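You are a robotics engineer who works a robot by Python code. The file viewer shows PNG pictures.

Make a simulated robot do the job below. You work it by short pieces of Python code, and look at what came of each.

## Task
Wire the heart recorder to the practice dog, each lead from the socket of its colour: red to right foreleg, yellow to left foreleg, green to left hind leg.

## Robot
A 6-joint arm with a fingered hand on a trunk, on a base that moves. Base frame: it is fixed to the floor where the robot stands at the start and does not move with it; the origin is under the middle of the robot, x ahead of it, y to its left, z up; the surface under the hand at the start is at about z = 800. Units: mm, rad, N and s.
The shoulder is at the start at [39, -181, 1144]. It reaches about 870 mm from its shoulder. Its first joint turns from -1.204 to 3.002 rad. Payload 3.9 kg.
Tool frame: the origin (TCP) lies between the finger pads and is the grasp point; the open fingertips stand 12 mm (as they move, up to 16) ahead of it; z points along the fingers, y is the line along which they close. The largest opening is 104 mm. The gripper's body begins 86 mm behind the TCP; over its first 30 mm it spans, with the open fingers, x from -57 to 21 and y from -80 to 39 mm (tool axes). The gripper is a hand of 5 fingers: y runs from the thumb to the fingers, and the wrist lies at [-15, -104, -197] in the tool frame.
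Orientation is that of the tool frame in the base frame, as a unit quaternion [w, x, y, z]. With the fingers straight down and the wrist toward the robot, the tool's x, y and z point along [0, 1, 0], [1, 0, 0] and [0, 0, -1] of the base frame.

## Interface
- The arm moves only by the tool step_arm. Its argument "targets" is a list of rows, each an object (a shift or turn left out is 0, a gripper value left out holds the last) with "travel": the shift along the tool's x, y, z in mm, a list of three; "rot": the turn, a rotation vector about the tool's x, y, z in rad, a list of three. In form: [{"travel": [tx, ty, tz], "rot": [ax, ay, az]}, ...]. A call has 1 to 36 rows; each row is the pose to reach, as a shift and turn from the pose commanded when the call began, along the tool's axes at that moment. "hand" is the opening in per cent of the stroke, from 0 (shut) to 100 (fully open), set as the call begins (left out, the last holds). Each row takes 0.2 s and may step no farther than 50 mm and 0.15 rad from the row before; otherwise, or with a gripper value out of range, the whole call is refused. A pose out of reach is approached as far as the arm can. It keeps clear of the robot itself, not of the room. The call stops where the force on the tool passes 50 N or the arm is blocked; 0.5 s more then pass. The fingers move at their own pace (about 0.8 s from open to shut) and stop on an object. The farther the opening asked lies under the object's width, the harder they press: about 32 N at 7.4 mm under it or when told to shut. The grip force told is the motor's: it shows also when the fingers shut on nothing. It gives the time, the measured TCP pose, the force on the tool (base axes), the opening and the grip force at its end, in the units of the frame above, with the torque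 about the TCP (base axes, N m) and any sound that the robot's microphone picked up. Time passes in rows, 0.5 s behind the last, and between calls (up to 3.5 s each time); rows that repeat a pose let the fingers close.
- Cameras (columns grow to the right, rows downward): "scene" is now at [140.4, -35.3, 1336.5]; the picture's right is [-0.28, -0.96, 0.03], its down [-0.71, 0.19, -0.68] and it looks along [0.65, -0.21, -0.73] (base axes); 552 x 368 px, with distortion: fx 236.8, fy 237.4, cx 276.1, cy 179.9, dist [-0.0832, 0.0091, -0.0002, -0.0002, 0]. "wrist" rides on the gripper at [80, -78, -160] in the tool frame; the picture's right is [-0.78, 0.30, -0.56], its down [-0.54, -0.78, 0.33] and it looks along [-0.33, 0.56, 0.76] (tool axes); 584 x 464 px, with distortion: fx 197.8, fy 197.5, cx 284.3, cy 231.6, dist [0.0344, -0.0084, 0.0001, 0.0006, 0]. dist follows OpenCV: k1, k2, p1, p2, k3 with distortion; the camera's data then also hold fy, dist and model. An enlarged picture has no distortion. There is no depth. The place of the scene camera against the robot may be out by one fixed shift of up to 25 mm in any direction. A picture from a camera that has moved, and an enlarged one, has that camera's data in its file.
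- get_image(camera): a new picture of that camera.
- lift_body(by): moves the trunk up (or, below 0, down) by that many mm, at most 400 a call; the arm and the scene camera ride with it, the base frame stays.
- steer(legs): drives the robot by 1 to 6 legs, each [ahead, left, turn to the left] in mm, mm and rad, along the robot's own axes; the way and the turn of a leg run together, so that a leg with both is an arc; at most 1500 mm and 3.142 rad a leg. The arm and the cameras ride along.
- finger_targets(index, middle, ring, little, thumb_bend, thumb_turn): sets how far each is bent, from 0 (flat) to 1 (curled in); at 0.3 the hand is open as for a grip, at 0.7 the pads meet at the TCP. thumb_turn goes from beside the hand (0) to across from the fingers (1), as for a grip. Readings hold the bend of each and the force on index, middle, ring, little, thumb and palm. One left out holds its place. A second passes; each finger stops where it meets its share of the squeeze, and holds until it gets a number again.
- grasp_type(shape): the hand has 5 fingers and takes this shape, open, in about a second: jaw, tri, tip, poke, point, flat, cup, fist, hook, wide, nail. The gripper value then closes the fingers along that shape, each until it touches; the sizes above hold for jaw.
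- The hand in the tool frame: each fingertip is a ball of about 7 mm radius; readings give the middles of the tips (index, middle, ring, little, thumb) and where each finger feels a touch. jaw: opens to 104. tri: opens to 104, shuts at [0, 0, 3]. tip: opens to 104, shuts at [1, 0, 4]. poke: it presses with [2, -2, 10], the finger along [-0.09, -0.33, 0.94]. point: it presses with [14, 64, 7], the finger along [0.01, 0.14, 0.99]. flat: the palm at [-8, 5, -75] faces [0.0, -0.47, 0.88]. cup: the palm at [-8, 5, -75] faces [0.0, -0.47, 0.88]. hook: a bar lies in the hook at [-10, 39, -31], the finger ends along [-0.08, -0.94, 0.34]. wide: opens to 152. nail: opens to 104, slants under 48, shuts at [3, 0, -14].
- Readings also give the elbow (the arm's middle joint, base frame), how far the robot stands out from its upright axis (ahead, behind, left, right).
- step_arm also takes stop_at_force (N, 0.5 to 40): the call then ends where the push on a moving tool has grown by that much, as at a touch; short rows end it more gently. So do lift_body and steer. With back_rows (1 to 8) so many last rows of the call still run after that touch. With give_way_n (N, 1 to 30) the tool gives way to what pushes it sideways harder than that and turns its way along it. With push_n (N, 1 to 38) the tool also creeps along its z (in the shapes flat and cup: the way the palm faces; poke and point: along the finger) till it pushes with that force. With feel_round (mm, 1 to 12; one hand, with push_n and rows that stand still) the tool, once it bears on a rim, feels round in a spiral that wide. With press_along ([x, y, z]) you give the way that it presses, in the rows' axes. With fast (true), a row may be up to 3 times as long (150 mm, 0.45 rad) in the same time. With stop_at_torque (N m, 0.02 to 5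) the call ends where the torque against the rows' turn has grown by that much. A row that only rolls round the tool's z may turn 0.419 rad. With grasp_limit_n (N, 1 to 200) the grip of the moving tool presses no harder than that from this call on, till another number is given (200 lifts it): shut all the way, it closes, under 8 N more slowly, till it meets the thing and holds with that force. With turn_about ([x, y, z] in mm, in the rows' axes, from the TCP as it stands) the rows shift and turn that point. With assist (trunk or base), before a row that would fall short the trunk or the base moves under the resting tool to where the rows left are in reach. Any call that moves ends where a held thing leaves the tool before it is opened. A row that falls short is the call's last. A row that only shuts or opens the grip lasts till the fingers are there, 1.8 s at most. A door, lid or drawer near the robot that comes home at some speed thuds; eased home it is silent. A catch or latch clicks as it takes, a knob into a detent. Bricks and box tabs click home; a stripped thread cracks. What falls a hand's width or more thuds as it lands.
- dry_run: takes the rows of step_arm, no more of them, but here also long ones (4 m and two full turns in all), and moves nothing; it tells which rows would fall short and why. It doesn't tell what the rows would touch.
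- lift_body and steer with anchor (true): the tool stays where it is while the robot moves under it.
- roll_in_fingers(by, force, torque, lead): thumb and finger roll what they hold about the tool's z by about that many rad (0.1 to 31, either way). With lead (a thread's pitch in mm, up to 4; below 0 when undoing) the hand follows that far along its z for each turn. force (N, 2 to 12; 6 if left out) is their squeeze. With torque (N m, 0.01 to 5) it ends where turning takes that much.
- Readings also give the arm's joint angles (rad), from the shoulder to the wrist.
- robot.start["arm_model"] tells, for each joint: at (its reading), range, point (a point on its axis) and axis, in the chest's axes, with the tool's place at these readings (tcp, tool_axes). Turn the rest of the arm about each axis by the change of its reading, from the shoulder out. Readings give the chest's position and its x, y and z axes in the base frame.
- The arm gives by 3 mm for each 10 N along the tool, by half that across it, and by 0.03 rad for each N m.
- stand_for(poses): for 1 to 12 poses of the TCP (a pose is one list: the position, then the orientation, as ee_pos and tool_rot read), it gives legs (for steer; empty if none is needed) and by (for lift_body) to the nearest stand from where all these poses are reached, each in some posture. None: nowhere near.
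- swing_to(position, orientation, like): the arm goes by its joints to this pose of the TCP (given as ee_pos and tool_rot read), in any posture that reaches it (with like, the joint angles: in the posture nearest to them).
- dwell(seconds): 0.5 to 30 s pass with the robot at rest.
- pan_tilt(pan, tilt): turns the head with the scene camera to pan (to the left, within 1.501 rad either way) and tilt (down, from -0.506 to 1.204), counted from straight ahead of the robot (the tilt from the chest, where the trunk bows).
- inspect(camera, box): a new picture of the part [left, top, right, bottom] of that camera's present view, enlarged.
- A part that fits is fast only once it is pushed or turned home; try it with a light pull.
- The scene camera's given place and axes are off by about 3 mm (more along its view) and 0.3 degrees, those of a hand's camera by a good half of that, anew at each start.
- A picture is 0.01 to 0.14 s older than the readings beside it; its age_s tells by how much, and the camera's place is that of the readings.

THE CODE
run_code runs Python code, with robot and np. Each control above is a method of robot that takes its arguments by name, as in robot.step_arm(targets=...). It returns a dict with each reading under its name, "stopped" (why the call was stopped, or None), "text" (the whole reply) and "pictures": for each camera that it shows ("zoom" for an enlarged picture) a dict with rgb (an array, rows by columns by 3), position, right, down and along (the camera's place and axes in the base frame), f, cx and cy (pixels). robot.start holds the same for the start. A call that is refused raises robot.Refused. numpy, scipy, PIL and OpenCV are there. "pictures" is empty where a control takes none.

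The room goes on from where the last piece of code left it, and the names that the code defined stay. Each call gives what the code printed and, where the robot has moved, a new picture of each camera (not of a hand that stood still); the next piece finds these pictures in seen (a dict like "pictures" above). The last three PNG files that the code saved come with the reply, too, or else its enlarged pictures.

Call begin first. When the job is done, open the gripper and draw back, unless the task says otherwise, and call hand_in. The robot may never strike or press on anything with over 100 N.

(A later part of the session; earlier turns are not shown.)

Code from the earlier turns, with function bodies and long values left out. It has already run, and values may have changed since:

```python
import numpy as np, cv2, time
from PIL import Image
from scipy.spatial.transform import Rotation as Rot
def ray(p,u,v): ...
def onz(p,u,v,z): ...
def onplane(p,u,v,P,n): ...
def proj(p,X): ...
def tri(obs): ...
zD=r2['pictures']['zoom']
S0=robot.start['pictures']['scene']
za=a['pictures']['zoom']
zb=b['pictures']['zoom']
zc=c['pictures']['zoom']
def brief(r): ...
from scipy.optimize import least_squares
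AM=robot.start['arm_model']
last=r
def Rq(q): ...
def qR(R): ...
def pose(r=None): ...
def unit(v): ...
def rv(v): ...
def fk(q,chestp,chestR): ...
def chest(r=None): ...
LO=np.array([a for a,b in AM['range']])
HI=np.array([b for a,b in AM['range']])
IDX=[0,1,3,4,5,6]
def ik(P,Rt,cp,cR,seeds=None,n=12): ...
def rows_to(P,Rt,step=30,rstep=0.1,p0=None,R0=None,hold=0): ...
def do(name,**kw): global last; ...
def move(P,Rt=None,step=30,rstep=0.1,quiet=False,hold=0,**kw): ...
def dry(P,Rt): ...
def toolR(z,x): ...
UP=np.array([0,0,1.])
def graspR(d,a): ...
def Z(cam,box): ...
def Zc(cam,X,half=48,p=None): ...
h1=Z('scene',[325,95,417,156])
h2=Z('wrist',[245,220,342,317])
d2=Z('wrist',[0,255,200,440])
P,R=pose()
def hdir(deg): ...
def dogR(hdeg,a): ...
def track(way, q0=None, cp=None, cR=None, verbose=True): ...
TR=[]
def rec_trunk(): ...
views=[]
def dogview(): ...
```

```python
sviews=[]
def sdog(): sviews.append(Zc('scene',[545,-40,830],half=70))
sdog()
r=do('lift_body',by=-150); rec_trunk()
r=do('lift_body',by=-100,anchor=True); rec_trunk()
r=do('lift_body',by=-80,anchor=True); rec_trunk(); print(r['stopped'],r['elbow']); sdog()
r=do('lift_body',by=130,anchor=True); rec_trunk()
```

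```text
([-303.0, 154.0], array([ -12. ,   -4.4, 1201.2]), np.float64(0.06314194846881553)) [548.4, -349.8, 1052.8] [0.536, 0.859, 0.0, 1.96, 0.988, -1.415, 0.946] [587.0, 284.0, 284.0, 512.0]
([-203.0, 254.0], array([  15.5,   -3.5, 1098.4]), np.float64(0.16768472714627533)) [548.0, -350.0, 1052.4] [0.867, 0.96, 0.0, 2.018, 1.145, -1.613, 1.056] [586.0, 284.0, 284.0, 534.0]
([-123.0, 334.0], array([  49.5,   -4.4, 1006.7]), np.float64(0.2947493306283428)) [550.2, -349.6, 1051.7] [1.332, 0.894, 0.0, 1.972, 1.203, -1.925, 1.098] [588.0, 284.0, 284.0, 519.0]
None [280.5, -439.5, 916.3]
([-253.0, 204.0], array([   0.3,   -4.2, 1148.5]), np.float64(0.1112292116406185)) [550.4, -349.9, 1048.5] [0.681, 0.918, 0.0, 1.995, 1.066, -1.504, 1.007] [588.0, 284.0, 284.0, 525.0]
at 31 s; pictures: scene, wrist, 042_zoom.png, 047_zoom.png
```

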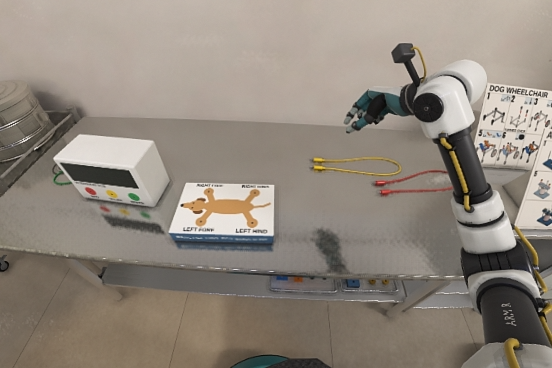

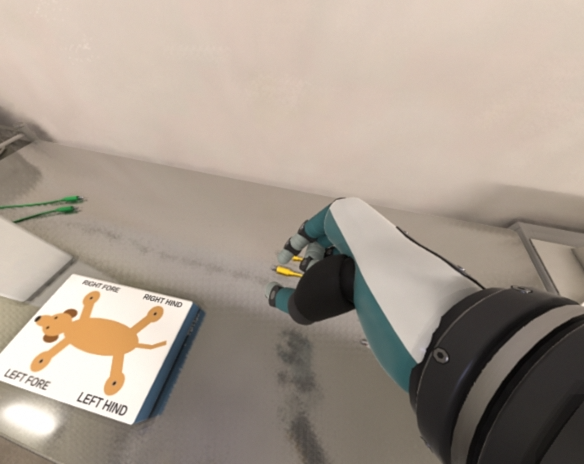

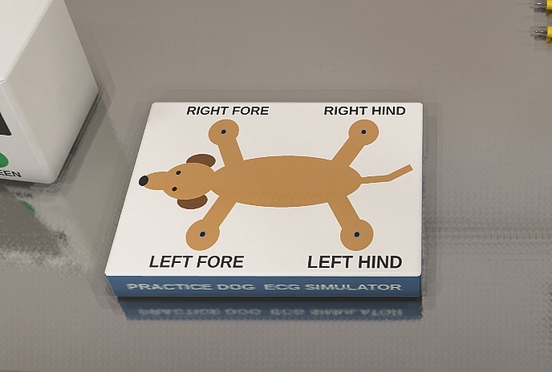

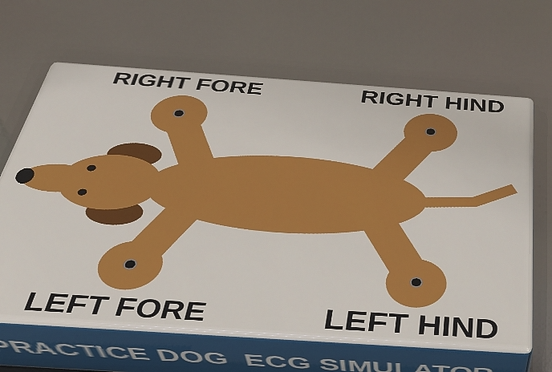

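```python
def blob(p,u,v,w=9):
    g=p['rgb'].astype(float)[:,:,0]
    for it in range(3):
        u0,v0=int(round(u)),int(round(v))
        s=g[v0-w:v0+w+1,u0-w:u0+w+1]; lo=s.min();hi=np.percentile(s,70)
        m=np.clip((hi*0.6+lo*0.4)-s,0,None)
        yy,xx=np.mgrid[v0-w:v0+w+1,u0-w:u0+w+1]
        u,v=(m*xx).sum()/m.sum(),(m*yy).sum()/m.sum()
    return u,v
OBS=[]
def addobs(cam,p,d,w=9):
    for k,(u,v) in d.items(): OBS.append((cam,p,k)+blob(p,u,v,w))
addobs('s',zD,dict(RF=(218,106),RH=(395,112),LF=(186,220),LH=(384,226)))
addobs('s',sviews[0],dict(RF=(223,131),RH=(364,131),LF=(202,234),LH=(357,234)),7)
addobs('s',sviews[1],dict(RF=(179,113),RH=(431,132),LF=(130,264),LH=(416,282)))
addobs('w',zc,dict(RF=(190,134),RH=(333,282),LH=(161,315)))
addobs('w',d2,dict(RF=(214,85),RH=(388,130),LF=(65,257),LH=(266,322)))
addobs('w',views[0],dict(RF=(256,120),RH=(430,166),LF=(135,291),LH=(332,352)))
addobs('w',views[1],dict(RF=(254,137),RH=(402,177),LF=(165,282),LH=(329,331)))
for k in ['RF','RH','LF','LH']:
    print(k,tri([(p,u,v) for c,p,n,u,v in OBS if n==k and c=='w']),tri([(p,u,v) for c,p,n,u,v in OBS if n==k and c=='s']))
zs=np.array([t[1][2] for t in TR]);PX=np.polyfit(zs,[t[1][0] for t in TR],3);PB=np.polyfit(zs,[t[2] for t in TR],3)
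def chest_at(x,y,th,z):
    Rz=rv([0,0,th]); return np.array([x,y,0])+Rz@np.array([np.polyval(PX,z)-1.3,-6.5,z]), Rz@rv([0,np.polyval(PB,z),0])
AX=[unit(a) if np.linalg.norm(a)>.5 else None for a in AM['axis']];PT=np.array(AM['point']);AT=np.array(AM['at']);TCP0=np.array(AM['tcp']);TA=np.array(AM['tool_axes']).T
u_,s_,vt_=np.linalg.svd(TA);TA=u_@vt_
KS=[None if a is None else np.array([[0,-a[2],a[1]],[a[2],0,-a[0]],[-a[1],a[0],0]]) for a in AX]
def bfk(Q):
    N=len(Q);R=np.tile(np.eye(3),(N,1,1));t=np.zeros((N,3));ps=[];axs=[]
    for i in IDX:
        ps.append(R@PT[i]+t);axs.append(R@AX[i])
        th=(Q[:,i]-AT[i])[:,None,None];Ri=np.eye(3)+np.sin(th)*KS[i]+(1-np.cos(th))*(KS[i]@KS[i])
        ti=PT[i]-Ri@PT[i];t=np.einsum('nij,nj->ni',R,ti)+t;R=R@Ri
    return R@TCP0+t,R@TA,np.stack(ps,1),np.stack(axs,1)
def bik(P,Rt,Q,it=40):
    Q=Q.copy()
    for _ in range(it):
        p,R,ps,axs=bfk(Q)
        e=np.c_[(P-p)/300,Rot.from_matrix(Rt@R.transpose(0,2,1)).as_rotvec()]
        J=np.concatenate([np.cross(axs,p[:,None]-ps)/300,axs],2).transpose(0,2,1)
        dq=np.linalg.solve(J.transpose(0,2,1)@J+1e-3*np.eye(6),np.einsum('nji,nj->ni',J,e)[...,None])[...,0]
        dq*=np.minimum(1,0.5/np.abs(dq).max(1).clip(1e-9))[:,None]
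        Q[:,IDX]+=dq;Q=np.clip(Q,LO,HI)
    return Q,np.linalg.norm(e,axis=1),np.linalg.svd(J,compute_uv=False)[:,-1],ps
NN=np.array([.943,-.333,0]);LL=np.array([.333,.943,0]);TH0=np.arctan2(NN[1],NN[0])
def search(poses,ls,ths,zs_=(1050,1150,1250),ns=(20,),seeds=None,top=5):
    st=[(n,l,th,z) for n in ns for l in ls for th in ths for z in zs_]
    C=[chest_at(*(NN*n+LL*l)[:2],TH0+np.radians(th),z) for n,l,th,z in st]
    cps=np.array([c[0] for c in C]);cRs=np.array([c[1] for c in C]);res=[]
    seeds=seeds or [[.5,.9,0,1.8,1,-1.2,s] for s in (-2,0,2)]
    for s in seeds:
        Q=np.tile(np.array(s,float),(len(st),1));sc=np.full(len(st),9.);Qs=[];els=[]
        for P,Rt in poses:
            Pl=np.einsum('nji,nj->ni',cRs,np.array(P,float)-cps);Rl=cRs.transpose(0,2,1)@Rt
            Q,e,sv,ps=bik(Pl,Rl,Q);el=np.einsum('nij,nj->ni',cRs,ps[:,2])+cps
            m=np.minimum(Q-LO,HI-Q)[:,IDX].min(1)
            s1=np.where(e<.003,np.minimum(m,sv*2.5),-1);s1=np.where((el[:,2]<920)&(el@NN>290),np.minimum(s1,0),s1)
            sc=np.minimum(sc,s1);Qs.append(Q.copy());els.append(el)
        for i in np.argsort(-sc)[:top]: res.append((sc[i],st[i],[q[i] for q in Qs],[e[i] for e in els]))
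    res.sort(key=lambda r:-r[0]);o=[]
    for r in res:
        if r[0]>-.5 and not any(r[1]==u[1] and np.abs(r[2][0]-u[2][0]).max()<.1 for u in o): o.append(r)
    for r in o[:top]: print('  %.2f'%r[0],r[1],*[q.round(2) for q in r[2]],'elbow z',[int(e[2]) for e in r[3]])
    return o[:top]
t0=time.time()
LS=range(-400,1001,100);THS=range(-45,91,15)
print('pick yellow +x');search([([660,-360,803],graspR([.37,.93,0],50))],LS,THS,top=3)
for h in range(-120,121,30):
    print('dog +x h',h);search([([612,5,850],dogR(h,50))],LS,THS,top=2)
print(time.time()-t0)
```

```text
RF (array([614.116,   0.999, 840.998]), [0.3, 0.82, 0.91, 0.74]) (array([606.405,   4.501, 833.611]), [0.06, 0.43, 0.43])
RH (array([ 575.126, -124.011,  841.486]), [0.22, 0.79, 1.02, 0.72]) (array([ 566.856, -119.106,  834.508]), [0.03, 0.22, 0.26])
LF (array([518.095,  31.78 , 840.241]), [0.81, 1.0, 0.7]) (array([511.494,  34.267, 833.483]), [0.07, 0.46, 0.39])
LH (array([479.141, -94.717, 842.522]), [0.14, 0.75, 0.99, 0.89]) (array([471.093, -89.294, 836.01 ]), [0.01, 0.21, 0.21])
pick yellow +x
  0.71 (20, -300, 45, 1250) [ 0.46  0.32  0.    1.11  0.32 -0.65  0.91] elbow z [977]
  0.69 (20, -400, 60, 1250) [ 0.4   0.44  0.    1.07  0.17 -0.59  1.26] elbow z [982]
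  0.66 (20, 0, 30, 1150) [ 0.27  0.85  0.    1.52  1.05 -0.8   0.7 ] elbow z [937]
dog +x h -120
  0.89 (20, 800, 0, 1150) [ 0.58  0.49  0.    1.3  -0.34 -1.12 -0.16] elbow z [901]
  0.84 (20, 700, 15, 1250) [ 0.14  0.57  0.    1.37 -0.43 -1.16  0.28] elbow z [978]
dog +x h -90
  0.91 (20, 900, -15, 1050) [ 1.    0.53  0.    1.3   0.4  -1.06 -1.07] elbow z [858]
  0.82 (20, 800, 0, 1150) [ 0.31  0.77  0.    1.55  0.26 -0.84 -0.5 ] elbow z [922]
dog +x h -60
  0.81 (20, 600, 0, 1250) [ 0.12  0.43  0.    1.7   0.46 -0.74 -1.12] elbow z [953]
  0.81 (20, 800, -15, 1050) [ 0.84  0.66  0.    1.58  0.96 -1.2  -1.39] elbow z [846]
dog +x h -30
  0.87 (20, -200, 90, 1250) [-0.04  0.55  0.    1.64 -0.41 -1.09  0.17] elbow z [967]
  0.79 (20, -300, 90, 1250) [ 0.33  0.39  0.    1.24 -0.52 -0.97  0.05] elbow z [968]
dog +x h 0
  0.81 (20, -300, 90, 1250) [ 0.09  0.61  0.    1.48  0.02 -0.65 -0.4 ] elbow z [982]
  0.80 (20, -200, 75, 1250) [ 0.1   0.4   0.    1.67  0.11 -0.73 -0.76] elbow z [949]
dog +x h 30
  0.78 (20, 200, 30, 1250) [ 0.12  0.67  0.    1.72  1.57 -1.23 -2.19] elbow z [994]
  0.77 (20, -100, 60, 1250) [ 0.12  0.57  0.    1.73  1.14 -0.91 -1.75] elbow z [976]
dog +x h 60
  0.65 (20, -100, 60, 1150) [ 0.42  0.83  0.    1.64  1.72 -1.36 -2.09] elbow z [944]
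  0.63 (20, -300, 75, 1150) [ 0.74  0.68  0.    1.2   1.47 -1.37 -2.14] elbow z [958]
dog +x h 90
  0.30 (20, -100, 75, 1150) [ 0.37  1.13  0.    1.26  2.12 -1.7  -2.62] elbow z [1019]
  0.26 (20, -200, 90, 1150) [ 0.22  1.3   0.    1.04  2.31 -1.6  -2.74] elbow z [1062]
dog +x h 120
  0.21 (20, 100, 90, 1250) [-0.7   1.4   0.    0.93  2.53 -1.8   2.56] elbow z [1190]
  0.16 (20, 300, 75, 1250) [-0.75  1.4   0.    0.96  2.35 -1.84  2.36] elbow z [1191]
1.9865164756774902
at 31 s; pictures: none, as the robot has not moved
```

```python
DREC=unit([.9,-.43,0])
def recR(roll,a): return rv(DREC*np.radians(roll))@graspR(DREC,a)
def graspRm(d,a):
    d=unit(d);a=np.radians(a)
    return toolR(d*np.cos(a)-UP*np.sin(a), -d*np.sin(a)-UP*np.cos(a))
for roll in [0,20,40]:
    print('rec roll',roll,recR(roll,50)@[-15,-104,-197]);search([([660,275,840],recR(roll,50))],LS,THS,top=3)
LS=range(-400,1301,100);THS=range(-90,91,15)
print('green +x');search([([895,220,803],graspR([.1,-.99,0],50))],LS,THS,zs_=(950,1050,1150,1250),top=4)
print('green +x 75');search([([895,220,803],graspR([.1,-.99,0],75))],LS,THS,zs_=(950,1050,1150,1250),top=4)
print('green -x');search([([895,220,803],graspRm([.1,-.99,0],45))],LS,THS,zs_=(950,1050,1150,1250),top=4)
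print('green -x 90');search([([895,220,803],graspRm([.1,-.99,0],90))],LS,THS,zs_=(950,1050,1150,1250),top=4)
```

```text
rec roll 0 [-79.792 153.383 141.269]
  0.86 (20, 1000, 0, 1250) [ 0.16  0.45  0.    1.45 -0.34 -1.08  2.07] elbow z [960]
  0.63 (20, 1000, 0, 1150) [ 0.19  0.63  0.    1.78 -0.14 -1.38  2.02] elbow z [884]
  0.61 (20, 900, 0, 1250) [ 0.15  0.21  0.    1.57 -0.57 -1.19  2.03] elbow z [932]
rec roll 20 [-103.325  104.127  168.319]
  0.88 (20, 1000, 0, 1250) [ 0.15  0.61  0.    1.51  0.16 -1.12  2.08] elbow z [985]
  0.73 (20, 900, 0, 1250) [ 0.13  0.37  0.    1.68 -0.08 -1.28  2.09] elbow z [946]
  0.62 (20, 1000, -15, 1250) [ 0.49  0.22  0.    1.26 -0.06 -1.1   1.74] elbow z [974]
rec roll 40 [-129.427   49.494  175.068]
  0.81 (20, 1000, 0, 1250) [ 0.15  0.77  0.    1.47  0.67 -1.08  2.07] elbow z [1018]
  0.77 (20, 900, 0, 1250) [ 0.1   0.57  0.    1.71  0.41 -1.23  2.21] elbow z [975]
  0.75 (20, 1000, -15, 1250) [ 0.56  0.34  0.    1.2   0.39 -1.2   1.73] elbow z [996]
green +x
  0.28 (20, 700, 60, 1050) [-0.65  1.92  0.    1.15  1.81 -1.71 -2.67] elbow z [1092]
  0.26 (20, 500, 75, 1050) [-0.87  2.03  0.    0.94  2.17 -1.74 -2.64] elbow z [1083]
  0.15 (20, 900, 45, 1050) [ 1.09  0.94  0.    0.4  -0.31 -1.82  2.79] elbow z [939]
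  0.10 (20, 600, 90, 1150) [-0.67  1.38  0.    0.75  1.6  -1.73 -2.72] elbow z [1082]
green +x 75
green -x
  0.84 (20, 700, 45, 1250) [ 0.06  0.68  0.    1.22 -0.27 -0.87  0.33] elbow z [995]
  0.83 (20, 500, 60, 1250) [ 0.16  0.59  0.    1.19 -0.39 -1.12  0.46] elbow z [982]
  0.81 (20, 600, 45, 1250) [ 0.29  0.47  0.    1.13 -0.47 -0.95  0.25] elbow z [972]
  0.73 (20, 600, 60, 1250) [-0.19  0.83  0.    1.35 -0.18 -1.06  0.65] elbow z [1027]
green -x 90
  0.76 (20, 500, 45, 1250) [ 0.42  0.58  0.    1.16  0.44 -0.98  0.15] elbow z [1006]
  0.76 (20, 500, 45, 1150) [ 0.42  0.76  0.    1.51  0.56 -1.22  0.31] elbow z [929]
  0.74 (20, 300, 60, 1150) [ 0.55  0.66  0.    1.36  0.32 -1.27  0.48] elbow z [924]
  0.74 (20, 400, 60, 1250) [ 0.22  0.74  0.    1.25  0.44 -0.94  0.49] elbow z [1018]
at 31 s; pictures: none, as the robot has not moved
```

```python
Rt=graspR([.37,.93,0],50)
print(track([([540,-260,900],Rt),([540,-260,800],Rt)]))
r=move([540,-260,900],Rt); dogview()
r=move([540,-260,840],Rt,step=15)
r=move([540,-260,796],Rt,step=2,stop_at_force=3)
print(r['text'])
```

```text
[ 540. -260.  900.] q [ 0.303  0.589  0.     2.113  0.71  -1.282  0.977] margin 0.40 jump 0.11 low elbow 881
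[ 540. -260.  800.] q [ 0.185  0.461  0.     1.95   0.638 -1.077  0.796] margin 0.45 jump 0.07 low elbow 852
[ 0.185  0.461  0.     1.95   0.638 -1.077  0.796]
stop None | t 32.8 pos [539.2, -259.6, 900.9] q [-0.19, 0.777, 0.528, 0.284] F [-0.1, 0.0, 0.5] T [0.04, -0.03, -0.03] open 20.6 grip 0.1
   joints [0.307, 0.579, 0.0, 2.129, 0.696, -1.3, 0.979] base [1.3, 2.4, 0.004] trunk [-253.0, 204.0] ff [0.1, 0.0, 0.1, 0.1, 0.0, 0.1]
   >> joints allow a turn about the tool's z of: [0.698, -2.269]
stop None | t 34.2 pos [540.5, -261.0, 841.4] q [-0.193, 0.777, 0.529, 0.283] F [0.0, 0.3, -0.2] T [0.02, 0.02, 0.01] open 20.6 grip 0.0
   joints [0.225, 0.506, 0.0, 2.035, 0.653, -1.175, 0.874] base [1.3, 2.4, 0.004] trunk [-253.0, 204.0] ff [0.0, 0.1, 0.0, 0.0, 0.1, 0.0]
   >> joints allow a turn about the tool's z of: [1.047, -2.269]
stop stopped in row 18: the force on the tool changed by as much as was asked; the commanded pose now lies on the row's line, as far along as the tool got | t 38.2 pos [539.7, -259.0, 811.2] q [-0.192, 0.778, 0.527, 0.283] F [-0.2, -0.6, 1.3] T [0.0, 0.01, 0.01] open 18.4 grip 0.1
   joints [0.197, 0.468, 0.0, 1.984, 0.634, -1.117, 0.82] base [1.3, 2.4, 0.004] trunk [-253.0, 204.0] ff [0.0, 0.0, 0.1, 0.0, 1.5, 0.0]
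   >> touch: [-, -, -, -, [-4.9, -20.4, 11.9]]
   >> joints allow a turn about the tool's z of: [1.222, -2.269]
   >> stopped in row 18: the force on the tool changed by as much as was asked; the commanded pose now lies on the row's line, as far along as the tool got
t: 38.2
ee_pos: [539.7, -259.0, 811.2]
tool_rot: [-0.192, 0.778, 0.527, 0.283]
force: [-0.2, -0.6, 1.3]
wrist_torque: [0.0, 0.01, 0.01]
opening: 18.4
grasp_force: 0.1
shape: tip
bend: [0.62, 0.93, 0.95, 0.96, 0.63, 1.0]
finger forces: [0.0, 0.0, 0.1, 0.0, 1.5, 0.0]
fingertips: [[0.0, 16.6, 3.9], [-9.8, -3.2, -47.1], [-25.3, -6.9, -55.1], [-37.0, -8.2, -62.3], [0.9, -17.8, 2.8]]
touch: [-, -, -, -, [-4.9, -20.4, 11.9]]
joint angles: [0.197, 0.468, 0.0, 1.984, 0.634, -1.117, 0.82]
elbow: [93.2, -330.2, 852.9]
joints allow a turn about the tool's z of: [1.222, -2.269]
trunk travel left (down, up): [-253.0, 204.0]
robot x, y, heading: [1.3, 2.4, 0.004]
stands out: [577.0, 284.0, 284.0, 402.0]
chest position: [0.8, -4.0, 1149.0]
chest axes: [[0.9938, 0.0003, -0.1108], [0.0, 1.0, 0.003], [0.1108, -0.003, 0.9938]]
head pan, tilt: [-0.3, 0.702]
stopped in row 18: the force on the tool changed by as much as was asked; the commanded pose now lies on the row's line, as far along as the tool got
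at 38 s; pictures: scene, wrist, 052_zoom.png
```

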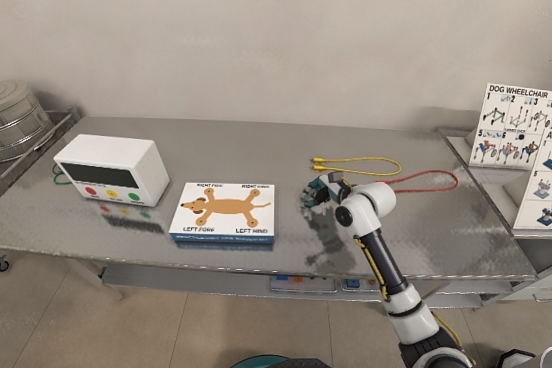

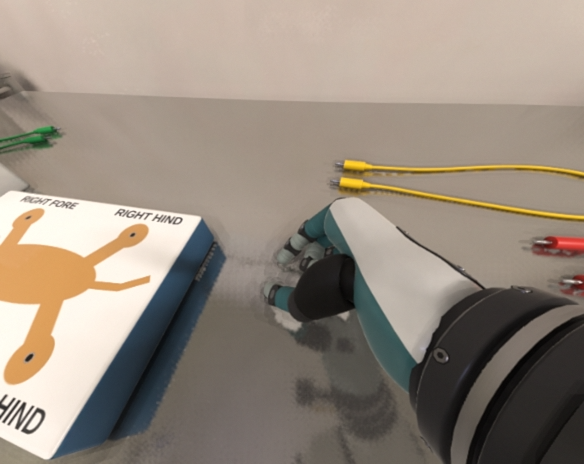

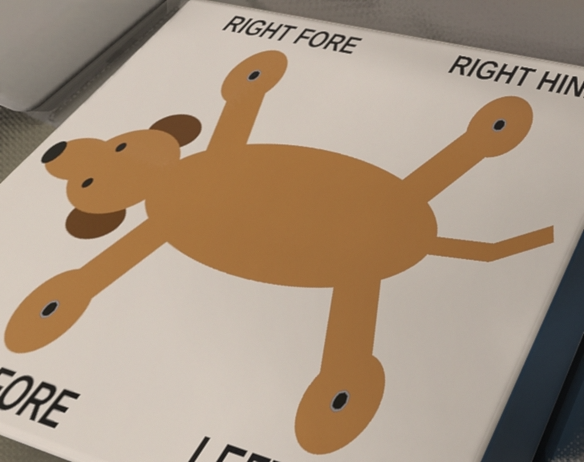

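```python
addobs('w',views[2],dict(RF=(254,75),RH=(499,125),LF=(49,309),LH=(340,401)),12)
h3=Z('wrist',[245,225,342,335])
y3=Z('wrist',[315,145,412,215])
r3=Z('wrist',[500,220,584,310])
```

```text
at 38 s; pictures: 056_zoom.png, 057_zoom.png, 058_zoom.png
```

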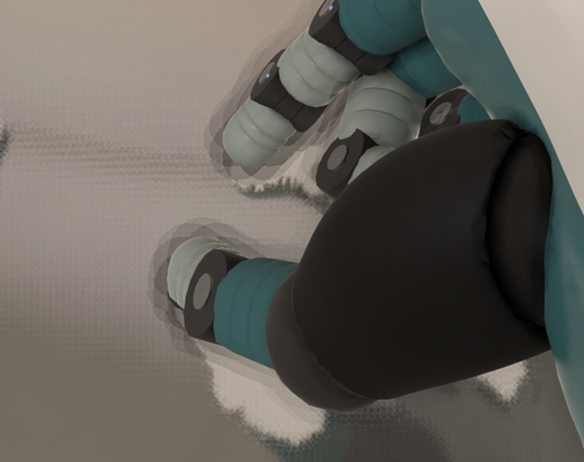

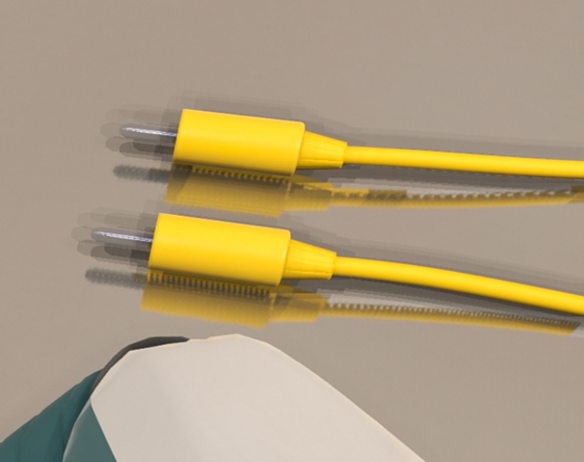

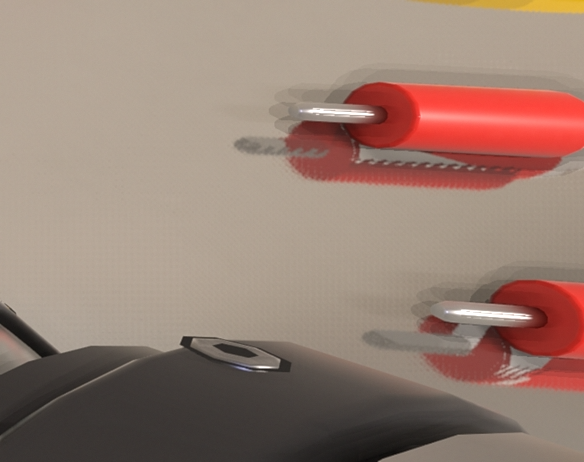

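```python
r=move([540,-260,880],Rt,step=15)
r=move([520,-430,900],Rt)
im=robot.get_image(camera='wrist')['pictures']['wrist']
y4=Zc('wrist',[670,-370,805],p=im)
```

```text
stop None | t 39.7 pos [540.1, -260.7, 880.7] q [-0.192, 0.778, 0.527, 0.283] F [-0.3, -0.2, 0.1] T [0.04, 0.0, -0.02] open 18.8 grip 0.0
   joints [0.279, 0.557, 0.0, 2.094, 0.684, -1.258, 0.944] base [1.3, 2.4, 0.004] trunk [-253.0, 204.0] ff [0.0, 0.1, 0.0, 0.1, 0.1, 0.0]
   >> joints allow a turn about the tool's z of: [0.873, -2.269]
stop None | t 42.1 pos [521.2, -430.1, 899.3] q [-0.193, 0.777, 0.528, 0.282] F [0.6, 0.7, 0.5] T [0.01, -0.02, 0.03] open 18.8 grip 0.0
   joints [-0.127, 1.503, 0.0, 1.85, 1.518, -0.452, 0.848] base [1.3, 2.4, 0.004] trunk [-253.0, 204.0] ff [0.0, 0.1, 0.1, 0.0, 0.1, 0.1]
   >> joints allow a turn about the tool's z of: [1.571, 0.0]
at 42 s; pictures: scene, wrist, 062_zoom.png
```

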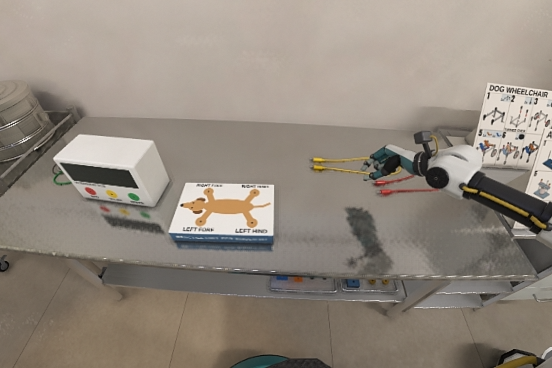

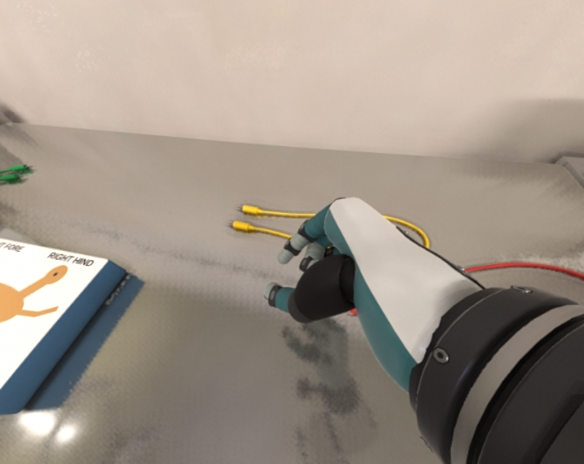

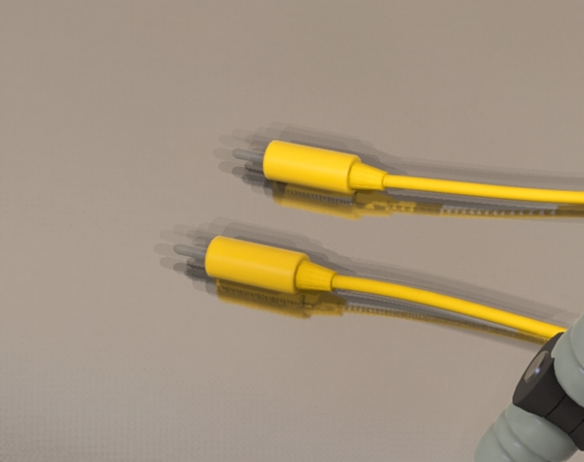

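```python
pts={'tip1':[(y3,120,131),(y4,232,153),(za,44,103)],'tip2':[(y3,91,235),(y4,173,249),(za,44,149)],
 'end1':[(y3,345,155),(y4,385,181),(za,131,110)],'end2':[(y3,334,265),(y4,333,281),(za,133,155)]}
for k,v in pts.items(): print(k,tri(v[:2]))
for u,v in [(91,235),(154,243),(286,257),(334,265)]: print(onz(y3,u,v,806.5))
o,d1=ray(y3,220,220);o,d2_=ray(y3,212,279);dist=np.linalg.norm(onz(y3,216,250,806.5)-o);print('dia',np.arccos(d1@d2_)*dist)
OB2=list(OBS)
for k,v in pts.items():
    for (p,u,w_),c in zip(v,'wws'): OB2.append((c,p,k,u,w_))
def camR(p): return np.c_[p['right'],p['down'],p['along']]
CAL={'w':np.zeros(6),'s':np.zeros(6),'sb':np.zeros(3)}
def corr(p,c,cal=None):
    cal=cal or CAL
    x=cal[c];R=camR(p);q=dict(p)
    q['position']=np.array(p['position'])+R@x[:3]+(cal['sb'] if c=='s' else 0)
    R=R@rv(x[3:]);q['right'],q['down'],q['along']=R.T
    return q
def bundle(OB,extra=None):
    names=sorted(set(o[2] for o in OB))
    X0=[tri([(p,u,v) for c,p,n,u,v in OB if n==k])[0] for k in names]
    def un(x): return {'w':x[:6]*[1,1,1,.001,.001,.001],'s':x[6:12]*[1,1,1,.001,.001,.001],'sb':x[12:15]},dict(zip(names,x[15:].reshape(-1,3)))
    def f(x):
        cal,X=un(x);res=[]
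        for c,p,n,u,v in OB:
            q=corr(p,c,cal);res+=list((proj(q,X[n])-[u,v])/p['f']*np.linalg.norm(X[n]-q['position'])/.5)
        res+=list(x[:15]/[1.5,1.5,2,3,3,3,2,2,3,5,5,5,15,15,15])
        if extra: res+=extra(cal,X)
        return np.array(res)
    o=least_squares(f,np.r_[np.zeros(15),np.ravel(X0)]);cal,X=un(o.x)
    print('rms',np.sqrt(np.mean(o.fun**2)),cal)
    for k in names: print(k,X[k])
    return cal,X
cal,XX=bundle(OB2)
```

```text
tip1 (array([ 703.689, -351.047,  805.856]), [0.22, 0.22])
tip2 (array([ 666.406, -336.05 ,  806.012]), [0.28, 0.28])
end1 (array([ 684.723, -399.318,  806.103]), [0.32, 0.32])
end2 (array([ 647.483, -384.197,  806.651]), [0.27, 0.27])
[ 666.243 -335.866  806.5  ]
[ 661.293 -348.828  806.5  ]
[ 652.162 -375.298  806.5  ]
[ 648.034 -384.336  806.5  ]
dia 12.60426037183588
rms 1.3680473609394 {'w': array([-2.654, -4.505, -2.565,  0.001,  0.009,  0.003]), 's': array([ 0.173,  0.411,  0.128, -0.001,  0.002,  0.001]), 'sb': array([13.921, -6.42 , 13.284])}
LF [522.772  26.144 848.537]
LH [483.47  -97.082 849.441]
RF [617.551  -3.605 848.17 ]
RH [ 578.285 -126.75   848.874]
end1 [ 687.076 -400.538  810.856]
end2 [ 650.418 -385.095  811.015]
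tip1 [ 706.216 -352.433  810.542]
tip2 [ 669.152 -337.139  810.465]
at 42 s; pictures: none, as the robot has not moved
```

```python
R1=toolR([.2,.5,-.85],[0,1,.3]); R2=toolR([.3,-.3,-.9],[.5,1,0]); R3=toolR([.3,.2,-.9],[-.8,.6,0])
way=[([520,-250,930],Rt),([560,-100,960],R1),([600,-100,960],R2),([560,-80,980],R3)]
track(way)
for P,R in way[1:]:
    c=np.array(P)+R@[80,-78,-160]; print(c,R@[-.33,.56,.76])
```

```text
[ 520. -250.  930.] q [ 0.288  0.651  0.     2.23   0.729 -1.335  1.082] margin 0.28 jump 0.24 low elbow 893
[ 560. -100.  960.] q [ 0.599 -0.169  0.     2.11   0.218 -1.685  0.332] margin 0.23 jump 0.20 low elbow 854
FAIL at 3 / 9 [ 0.628 -0.365  0.     2.049 -0.161 -1.638  0.18 ]
[ 448.031 -105.658 1119.734] [ 0.715  0.059 -0.697]
[ 527.461   49.016 1063.035] [ 0.524 -0.742 -0.418]
[ 405.303 -120.949 1091.697] [ 0.803  0.368 -0.469]
at 42 s; pictures: none, as the robot has not moved
```

```python
print([onz(r3,u,v,805.5) for u,v in [(290,111),(384,115),(428,312),(540,319)]])
print([onz(zb,u,v,805.5) for u,v in [(271,330),(322,374),(231,369),(284,410)]])
LS=range(-600,1001,50);THS=range(-30,91,10)
pickR=([505,-520,810],graspR([.3,.95,0],50));pickY=([660,-360,810],graspR([.37,.93,0],50))
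print('red');search([pickR],LS,THS,top=5)
for h in [-60,-30,0,20]:
    print('h',h);search([pickR,([550,-250,950],toolR([.2,0,-1],[0,1,0])),([614,1,860],dogR(h,50))],LS,THS,top=2)
for h in [-60,-45,-30,-15,0]:
    print('all dog h',h);search([([614,1,860],dogR(h,50)),([518,32,860],dogR(h,50)),([479,-95,860],dogR(h,50)),([518,32,950],dogR(h,50))],LS,THS,top=3)
```

```text
[array([ 545.358, -504.452,  805.5  ]), array([ 542.563, -519.558,  805.5  ]), array([ 505.998, -495.793,  805.5  ]), array([ 503.114, -511.388,  805.5  ])]
[array([ 543.664, -505.132,  805.5  ]), array([ 535.449, -550.215,  805.5  ]), array([ 502.503, -498.193,  805.5  ]), array([ 496.635, -541.428,  805.5  ])]
red
  0.87 (20, -550, 60, 1250) [-0.01  0.51  0.    1.59  0.12 -0.7   1.45] elbow z [961]
  0.84 (20, -150, 10, 1150) [ 0.45  0.49  0.    1.63  0.96 -1.17  0.41] elbow z [883]
  0.84 (20, -100, 10, 1150) [ 0.44  0.62  0.    1.56  1.12 -1.12  0.35] elbow z [904]
  0.83 (20, -400, 40, 1250) [ 0.07  0.43  0.    1.63  0.46 -0.75  0.93] elbow z [952]
  0.83 (20, -450, 50, 1250) [-0.05  0.54  0.    1.66  0.31 -0.67  1.24] elbow z [965]
h -60
h -30
  0.01 (20, -250, 40, 1250) [-0.32  0.91  0.    1.68  0.79 -0.37  1.06] [ 0.45 -0.18  0.    1.75 -0.44 -1.35  0.27] [ 0.88 -0.39  0.    0.35 -1.29 -0.5   0.13] elbow z [1050, 965, 1071]
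h 0
  0.14 (20, 50, 20, 1250) [ 0.49  0.88  0.    0.65  1.71 -1.06 -0.46] [ 0.24  0.31  0.    2.06  0.24 -1.41  0.15] [ 0.29 -0.26  0.    1.7   0.46 -1.2  -1.9 ] elbow z [1076, 948, 949]
  0.13 (20, -300, 50, 1250) [-0.58  1.01  0.    1.6  -0.06 -0.15  2.1 ] [ 0.45 -0.04  0.    1.74 -0.43 -1.4   0.44] [ 0.8  -0.22  0.    0.79 -0.   -0.54 -1.28] elbow z [1089, 960, 1038]
h 20
  0.29 (20, -50, 30, 1250) [-0.19  1.12  0.    1.28  2.04 -0.54 -0.13] [ 0.24  0.18  0.    2.08  0.01 -1.46  0.23] [ 0.45 -0.11  0.    1.51  0.7  -1.27 -2.01] elbow z [1105, 938, 962]
  0.22 (20, -200, 40, 1250) [-0.48  1.07  0.    1.64  0.93 -0.18  1.07] [ 0.37 -0.07  0.    1.89 -0.32 -1.42  0.27] [ 0.65 -0.16  0.    1.16  0.58 -1.01 -1.94] elbow z [1098, 949, 1002]
all dog h -60
  0.65 (20, 750, -20, 1150) [ 0.75  0.32  0.    1.38  0.75 -1.1  -1.59] [ 0.43  0.58  0.    1.77  0.92 -1.06 -1.4 ] [ 0.75  0.67  0.    1.19  1.21 -1.08 -1.83] [ 0.56  0.65  0.    1.86  0.95 -1.22 -1.26] elbow z [913, 894, 959, 924]
  0.58 (20, 700, -20, 1250) [ 0.61  0.18  0.    1.2   0.7  -0.88 -1.73] [ 0.28  0.35  0.    1.63  0.79 -0.93 -1.58] [ 0.59  0.53  0.    1.09  1.17 -0.92 -1.97] [ 0.35  0.42  0.    1.81  0.76 -1.11 -1.4 ] elbow z [994, 958, 1025, 973]
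  0.58 (20, 800, -20, 1050) [ 0.99  0.47  0.    1.48  0.86 -1.29 -1.48] [ 0.64  0.86  0.    1.84  1.15 -1.12 -1.27] [ 1.03  0.8   0.    1.18  1.26 -1.26 -1.77] [ 0.86  0.87  0.    1.84  1.17 -1.33 -1.19] elbow z [849, 857, 905, 888]
all dog h -45
  0.62 (20, 700, -20, 1150) [ 0.75  0.33  0.    1.42  0.95 -1.24 -1.78] [ 0.42  0.61  0.    1.8   1.17 -1.15 -1.61] [ 0.74  0.69  0.    1.21  1.38 -1.25 -2.01] [ 0.55  0.69  0.    1.9   1.2  -1.28 -1.44] elbow z [913, 899, 960, 930]
  0.59 (20, 650, -20, 1250) [ 0.6   0.19  0.    1.24  0.9  -1.06 -1.96] [ 0.28  0.37  0.    1.66  1.01 -1.07 -1.81] [ 0.58  0.54  0.    1.11  1.32 -1.11 -2.16] [ 0.34  0.44  0.    1.84  1.   -1.21 -1.59] elbow z [993, 959, 1025, 975]
  0.57 (20, 750, -20, 1050) [ 0.98  0.49  0.    1.52  1.07 -1.4  -1.63] [ 0.64  0.9   0.    1.86  1.41 -1.18 -1.47] [ 1.02  0.82  0.    1.21  1.45 -1.41 -1.92] [ 0.86  0.9   0.    1.86  1.43 -1.36 -1.35] elbow z [849, 866, 906, 896]
all dog h -30
  0.59 (20, -300, 90, 1250) [ 0.32  0.41  0.    1.28 -0.49 -1.    0.03] [ 0.28  0.19  0.    1.43 -0.7  -1.12  0.01] [-0.15  0.32  0.    1.9  -0.61 -1.23  0.08] [ 0.36  0.22  0.    1.64 -0.6  -1.34 -0.18] elbow z [969, 943, 937, 955]
  0.58 (20, 600, -20, 1250) [ 0.64  0.18  0.    1.2   1.03 -1.24 -2.15] [ 0.31  0.35  0.    1.65  1.16 -1.25 -2.  ] [ 0.62  0.52  0.    1.08  1.39 -1.32 -2.33] [ 0.38  0.42  0.    1.83  1.18 -1.36 -1.77] elbow z [1000, 961, 1028, 977]
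  0.57 (20, -350, 90, 1250) [ 0.51  0.35  0.    1.02 -0.58 -0.9   0.04] [ 0.45  0.17  0.    1.2  -0.75 -1.05  0.05] [ 0.02  0.27  0.    1.74 -0.63 -1.2   0.03] [ 0.51  0.18  0.    1.41 -0.65 -1.26 -0.16] elbow z [990, 964, 931, 976]
all dog h -15
  0.63 (20, -350, 90, 1250) [ 0.38  0.43  0.    1.21 -0.31 -0.77 -0.23] [ 0.33  0.23  0.    1.38 -0.51 -0.92 -0.21] [-0.12  0.39  0.    1.86 -0.43 -1.03 -0.08] [ 0.4   0.27  0.    1.6  -0.4  -1.16 -0.37] elbow z [979, 951, 944, 963]
  0.60 (20, -400, 90, 1250) [ 0.59  0.37  0.    0.91 -0.4  -0.66 -0.23] [ 0.5   0.2   0.    1.13 -0.57 -0.83 -0.18] [ 0.05  0.32  0.    1.7  -0.44 -1.   -0.16] [ 0.55  0.22  0.    1.36 -0.45 -1.07 -0.37] elbow z [1005, 974, 938, 986]
  0.59 (20, 550, -10, 1250) [ 0.53  0.37  0.    1.32  1.25 -1.34 -2.21] [ 0.17  0.6   0.    1.73  1.45 -1.21 -2.08] [ 0.42  0.73  0.    1.22  1.66 -1.38 -2.41] [ 0.21  0.74  0.    1.91  1.52 -1.22 -1.85] elbow z [994, 984, 1035, 1017]
all dog h 0
  0.68 (20, -400, 90, 1250) [ 0.49  0.45  0.    1.08  0.03 -0.6  -0.66] [ 0.4   0.28  0.    1.3  -0.23 -0.74 -0.53] [-0.07  0.47  0.    1.8  -0.18 -0.84 -0.32] [ 0.46  0.32  0.    1.52 -0.12 -1.01 -0.62] elbow z [998, 965, 954, 978]
  0.58 (20, -350, 90, 1250) [ 0.28  0.54  0.    1.33  0.05 -0.66 -0.55] [ 0.23  0.33  0.    1.52 -0.2  -0.81 -0.48] [-0.27  0.58  0.    1.93 -0.23 -0.82 -0.14] [ 0.29  0.4   0.    1.73 -0.08 -1.07 -0.56] elbow z [983, 950, 977, 964]
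  0.52 (20, -300, 80, 1250) [ 0.33  0.37  0.    1.41  0.07 -0.72 -0.77] [ 0.24  0.14  0.    1.59 -0.19 -0.82 -0.72] [-0.19  0.36  0.    2.   -0.14 -0.83 -0.52] [ 0.33  0.17  0.    1.79 -0.12 -1.1  -0.79] elbow z [964, 936, 942, 947]
at 42 s; pictures: none, as the robot has not moved
```

```python
r=move([530,-300,1000],Rt)
fl=[]
for pan,tilt in [(-1.45,0.95),(1.45,0.95),(0.9,0.8)]:
    do('pan_tilt',pan=pan,tilt=tilt); p=robot.get_image(camera='scene')['pictures']['scene']; fl.append(p)
def grid(p,name,z=0):
    im=cv2.resize(p['rgb'],None,fx=2,fy=2,interpolation=cv2.INTER_CUBIC)
    for n in range(-800,801,200):
        for l in range(-1400,1801,200):
            X=NN*n+LL*l+UP*z;d=X-p['position']
            if d@p['along']<0.55*np.linalg.norm(d): continue
            u,v=proj(p,X)*2
            cv2.circle(im,(int(u),int(v)),2,(255,0,0),-1);cv2.putText(im,'%d,%d'%(n//100,l//100),(int(u)+2,int(v)-2),0,.35,(0,0,255),1)
    Image.fromarray(im).save(name)
for i,p in enumerate(fl): grid(p,'floor%d.png'%i)
```

```text
stop None | t 42.6 pos [523.2, -413.7, 910.8] q [-0.193, 0.777, 0.528, 0.282] F [0.3, -0.1, 0.4] T [0.0, 0.0, -0.03] open 18.8 grip 0.1
   joints [-0.171, 1.571, 0.0, 1.899, 1.452, -0.394, 0.976] base [1.3, 2.4, 0.004] trunk [-253.0, 204.0] ff [0.0, 0.1, 0.1, 0.0, 0.1, 0.1]
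   >> out of reach, approached as far as the arm can: row 1 (row 1: the arm can't take that pose from this posture; short by 9.0 mm and 0.0 rad)
   >> joints allow a turn about the tool's z of: [1.571, 0.0]
at 49 s; pictures: scene, wrist, floor0.png, floor1.png, floor2.png
```

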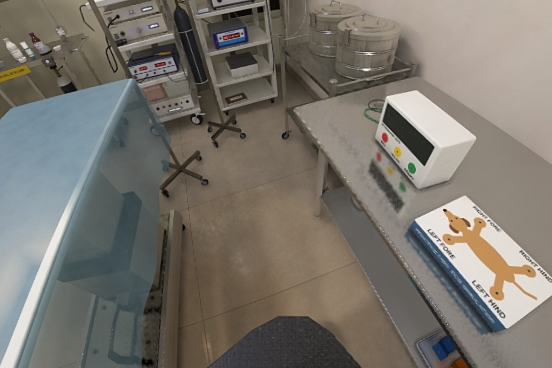

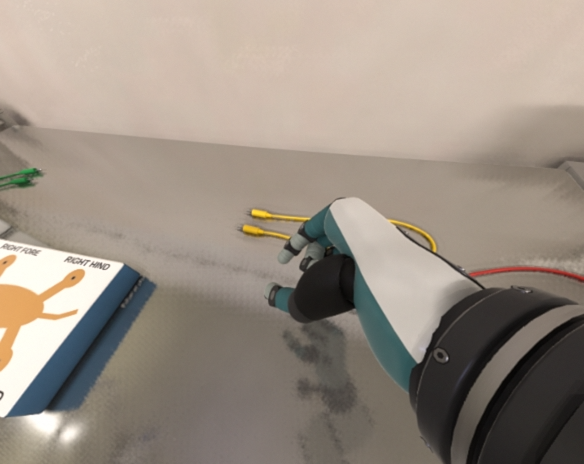

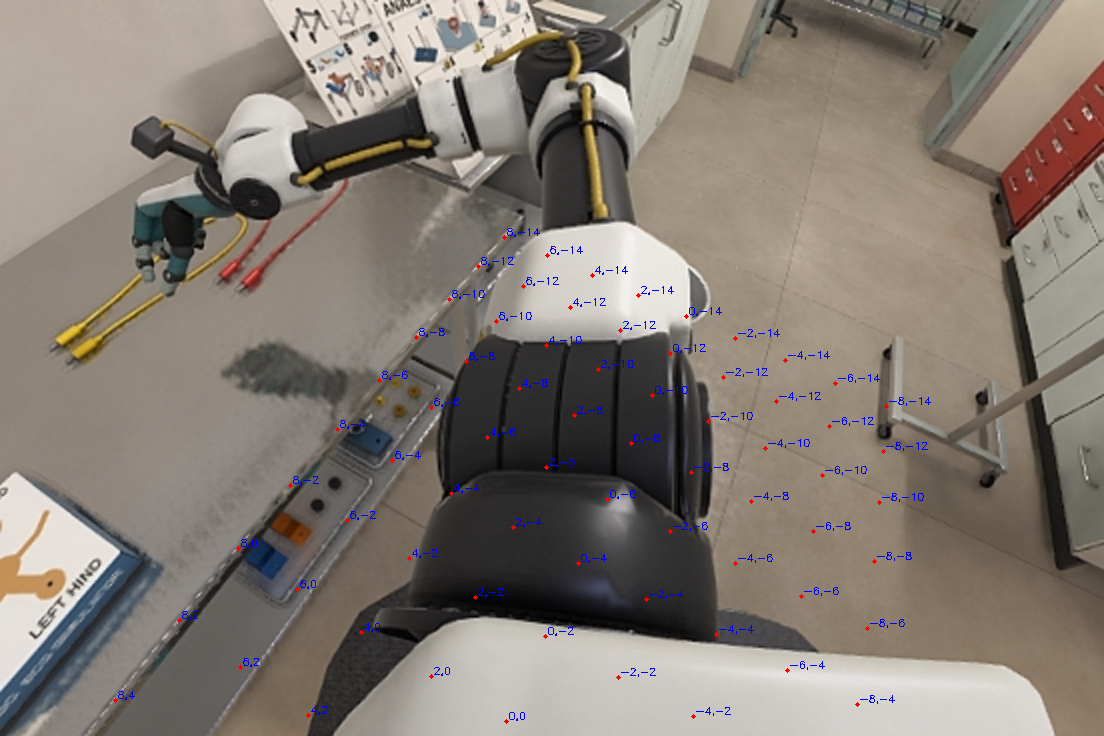

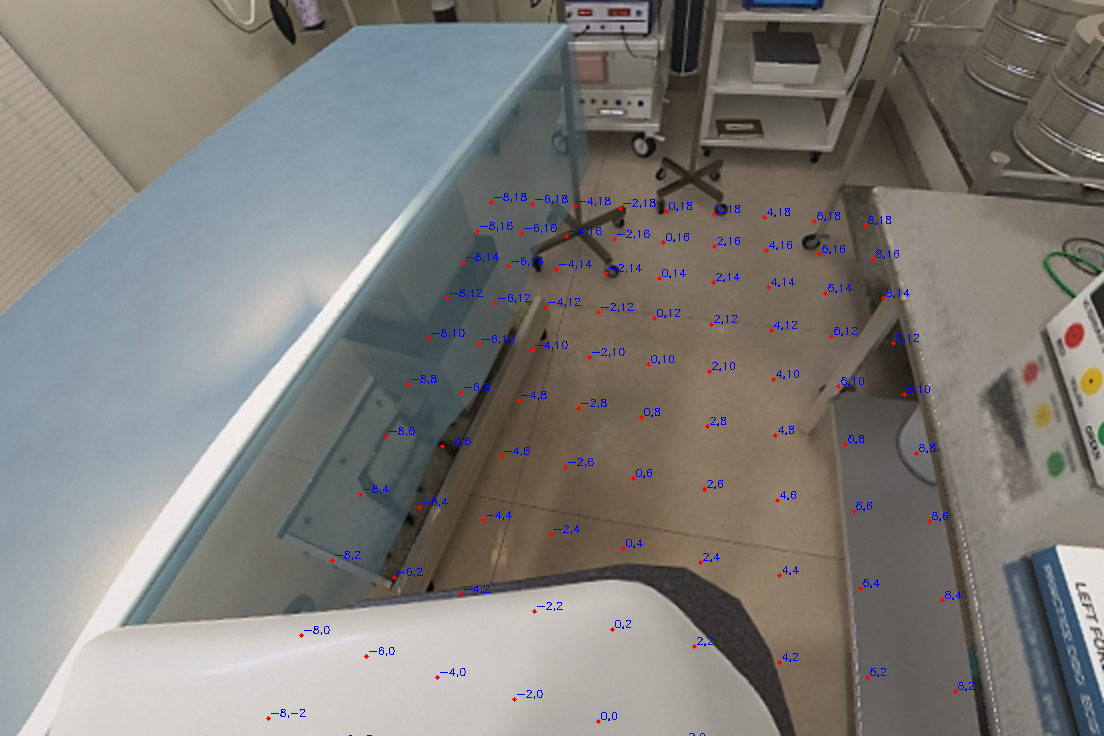

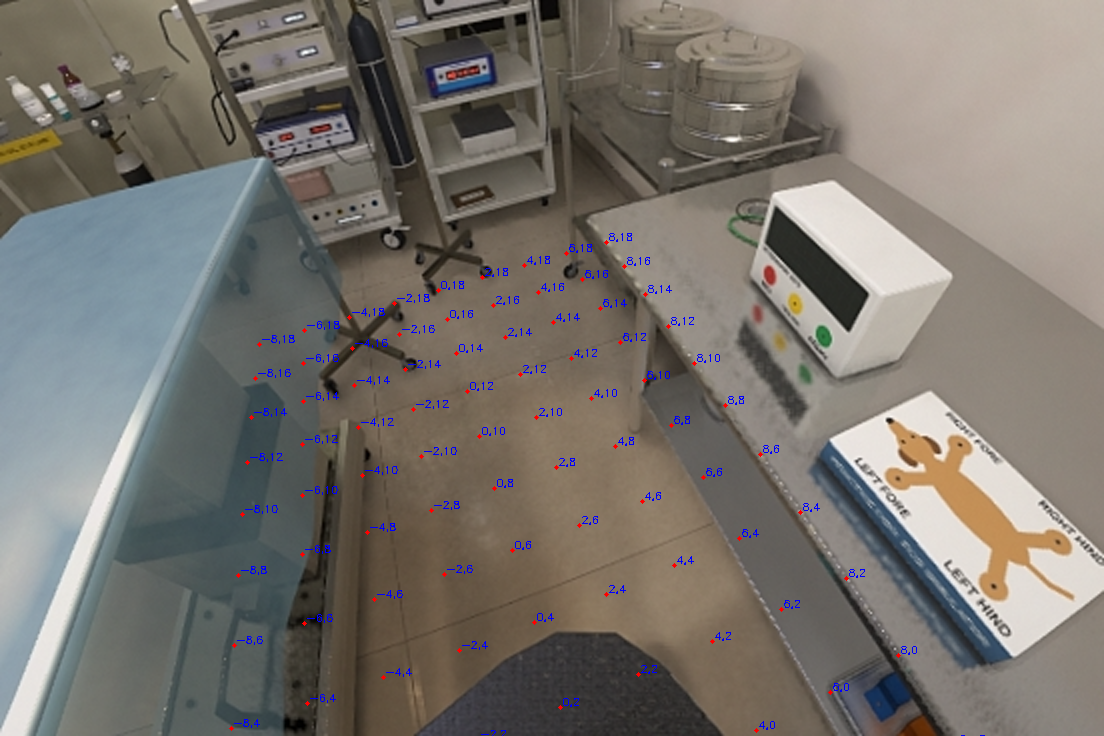

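```python
def ok(r): return not r['stopped'] and 'out of reach' not in r['text']
r=do('lift_body',by=200); brief(r)
do('pan_tilt',pan=1.45,tilt=1.05); p=robot.get_image(camera='scene')['pictures']['scene']; fl.append(p); grid(p,'floor3.png')
def nl(X): return np.array([X@NN,X@LL,X[2]]).round()
for z in [800,900,1000]:
    print(z,nl(onz(fl[1],283,14,z)),nl(onz(fl[1],10,365,z)),nl(onz(fl[1],150,175,z)))
```

```text
stop None | t 52.0 pos [520.4, -417.2, 1143.6] q [-0.175, 0.77, 0.532, 0.306] F [0.7, -0.5, 0.3] T [0.02, -0.01, 0.01] open 18.8 grip 0.1
   joints [-0.471, 1.892, 0.0, 1.852, 1.691, -0.065, 0.969] base [1.3, 2.4, 0.004] trunk [-453.0, 4.0] ff [0.0, 0.0, 0.0, 0.1, 0.0, 0.0]
800 [-327. 1581.  800.] [-593. -125.  800.] [-505.  405.  800.]
900 [-261. 1298.  900.] [-476.  -83.  900.] [-405.  345.  900.]
1000 [-195. 1014. 1000.] [-359.  -42. 1000.] [-305.  286. 1000.]
at 53 s; pictures: scene, wrist, floor3.png
```

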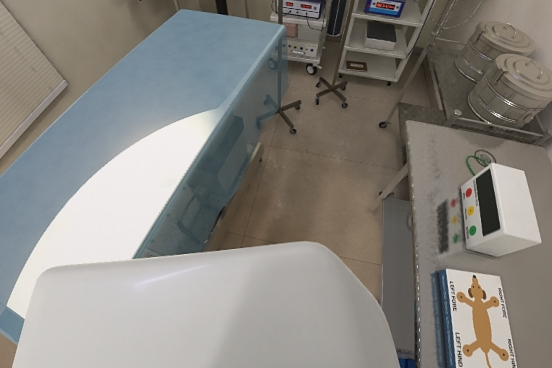

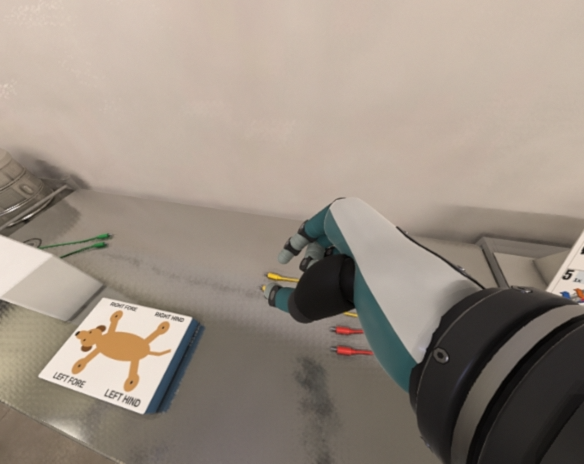

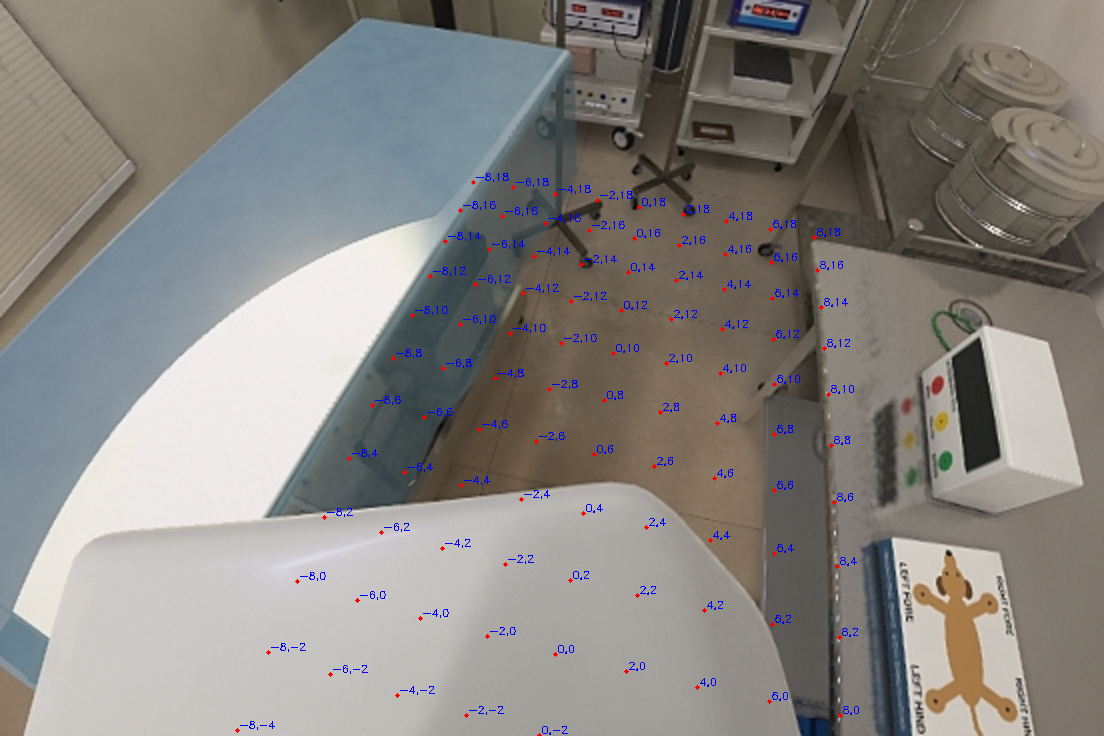

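```python
X,e=tri([(fl[1],284,14),(fl[2],132,80),(fl[3],284.5,27)]);print(nl(X),e)
X2,e=tri([(fl[1],177,14),(fl[3],181,10)]);print(nl(X2),e)
zt=X[2]
for u,v in [(10,365),(150,175),(230,80)]: print(nl(onz(fl[1],u,v,zt)))
for u,v in [(140,255),(10,330),(220,115)]: print(nl(onz(fl[3],u,v,zt)))
for u,v in [(407,122),(415,280),(419,360)]: print('steel',nl(onz(fl[3],u,v,792)))
for u,v in [(270,150),(210,290)]: print('base',nl(onz(fl[1],u,v,120)))
print(nl(np.array([*last['robot x, y, heading'][:2],0])))
```

```text
[-256. 1290.  904.] [2.0, 2.06, 1.02]
[-870. 1377.  904.] [0.6, 0.6]
[-471.  -82.  904.]
[-401.  343.  904.]
[-328.  743.  904.]
[-401.  115.  904.]
[-647. -143.  904.]
[-359.  633.  904.]
steel [368. 878. 792.]
steel [359. 234. 792.]
steel [367.  29. 792.]
base [-389. 1132.  120.]
base [-477.  199.  120.]
[0. 3. 0.]
at 53 s; pictures: none, as the robot has not moved
```

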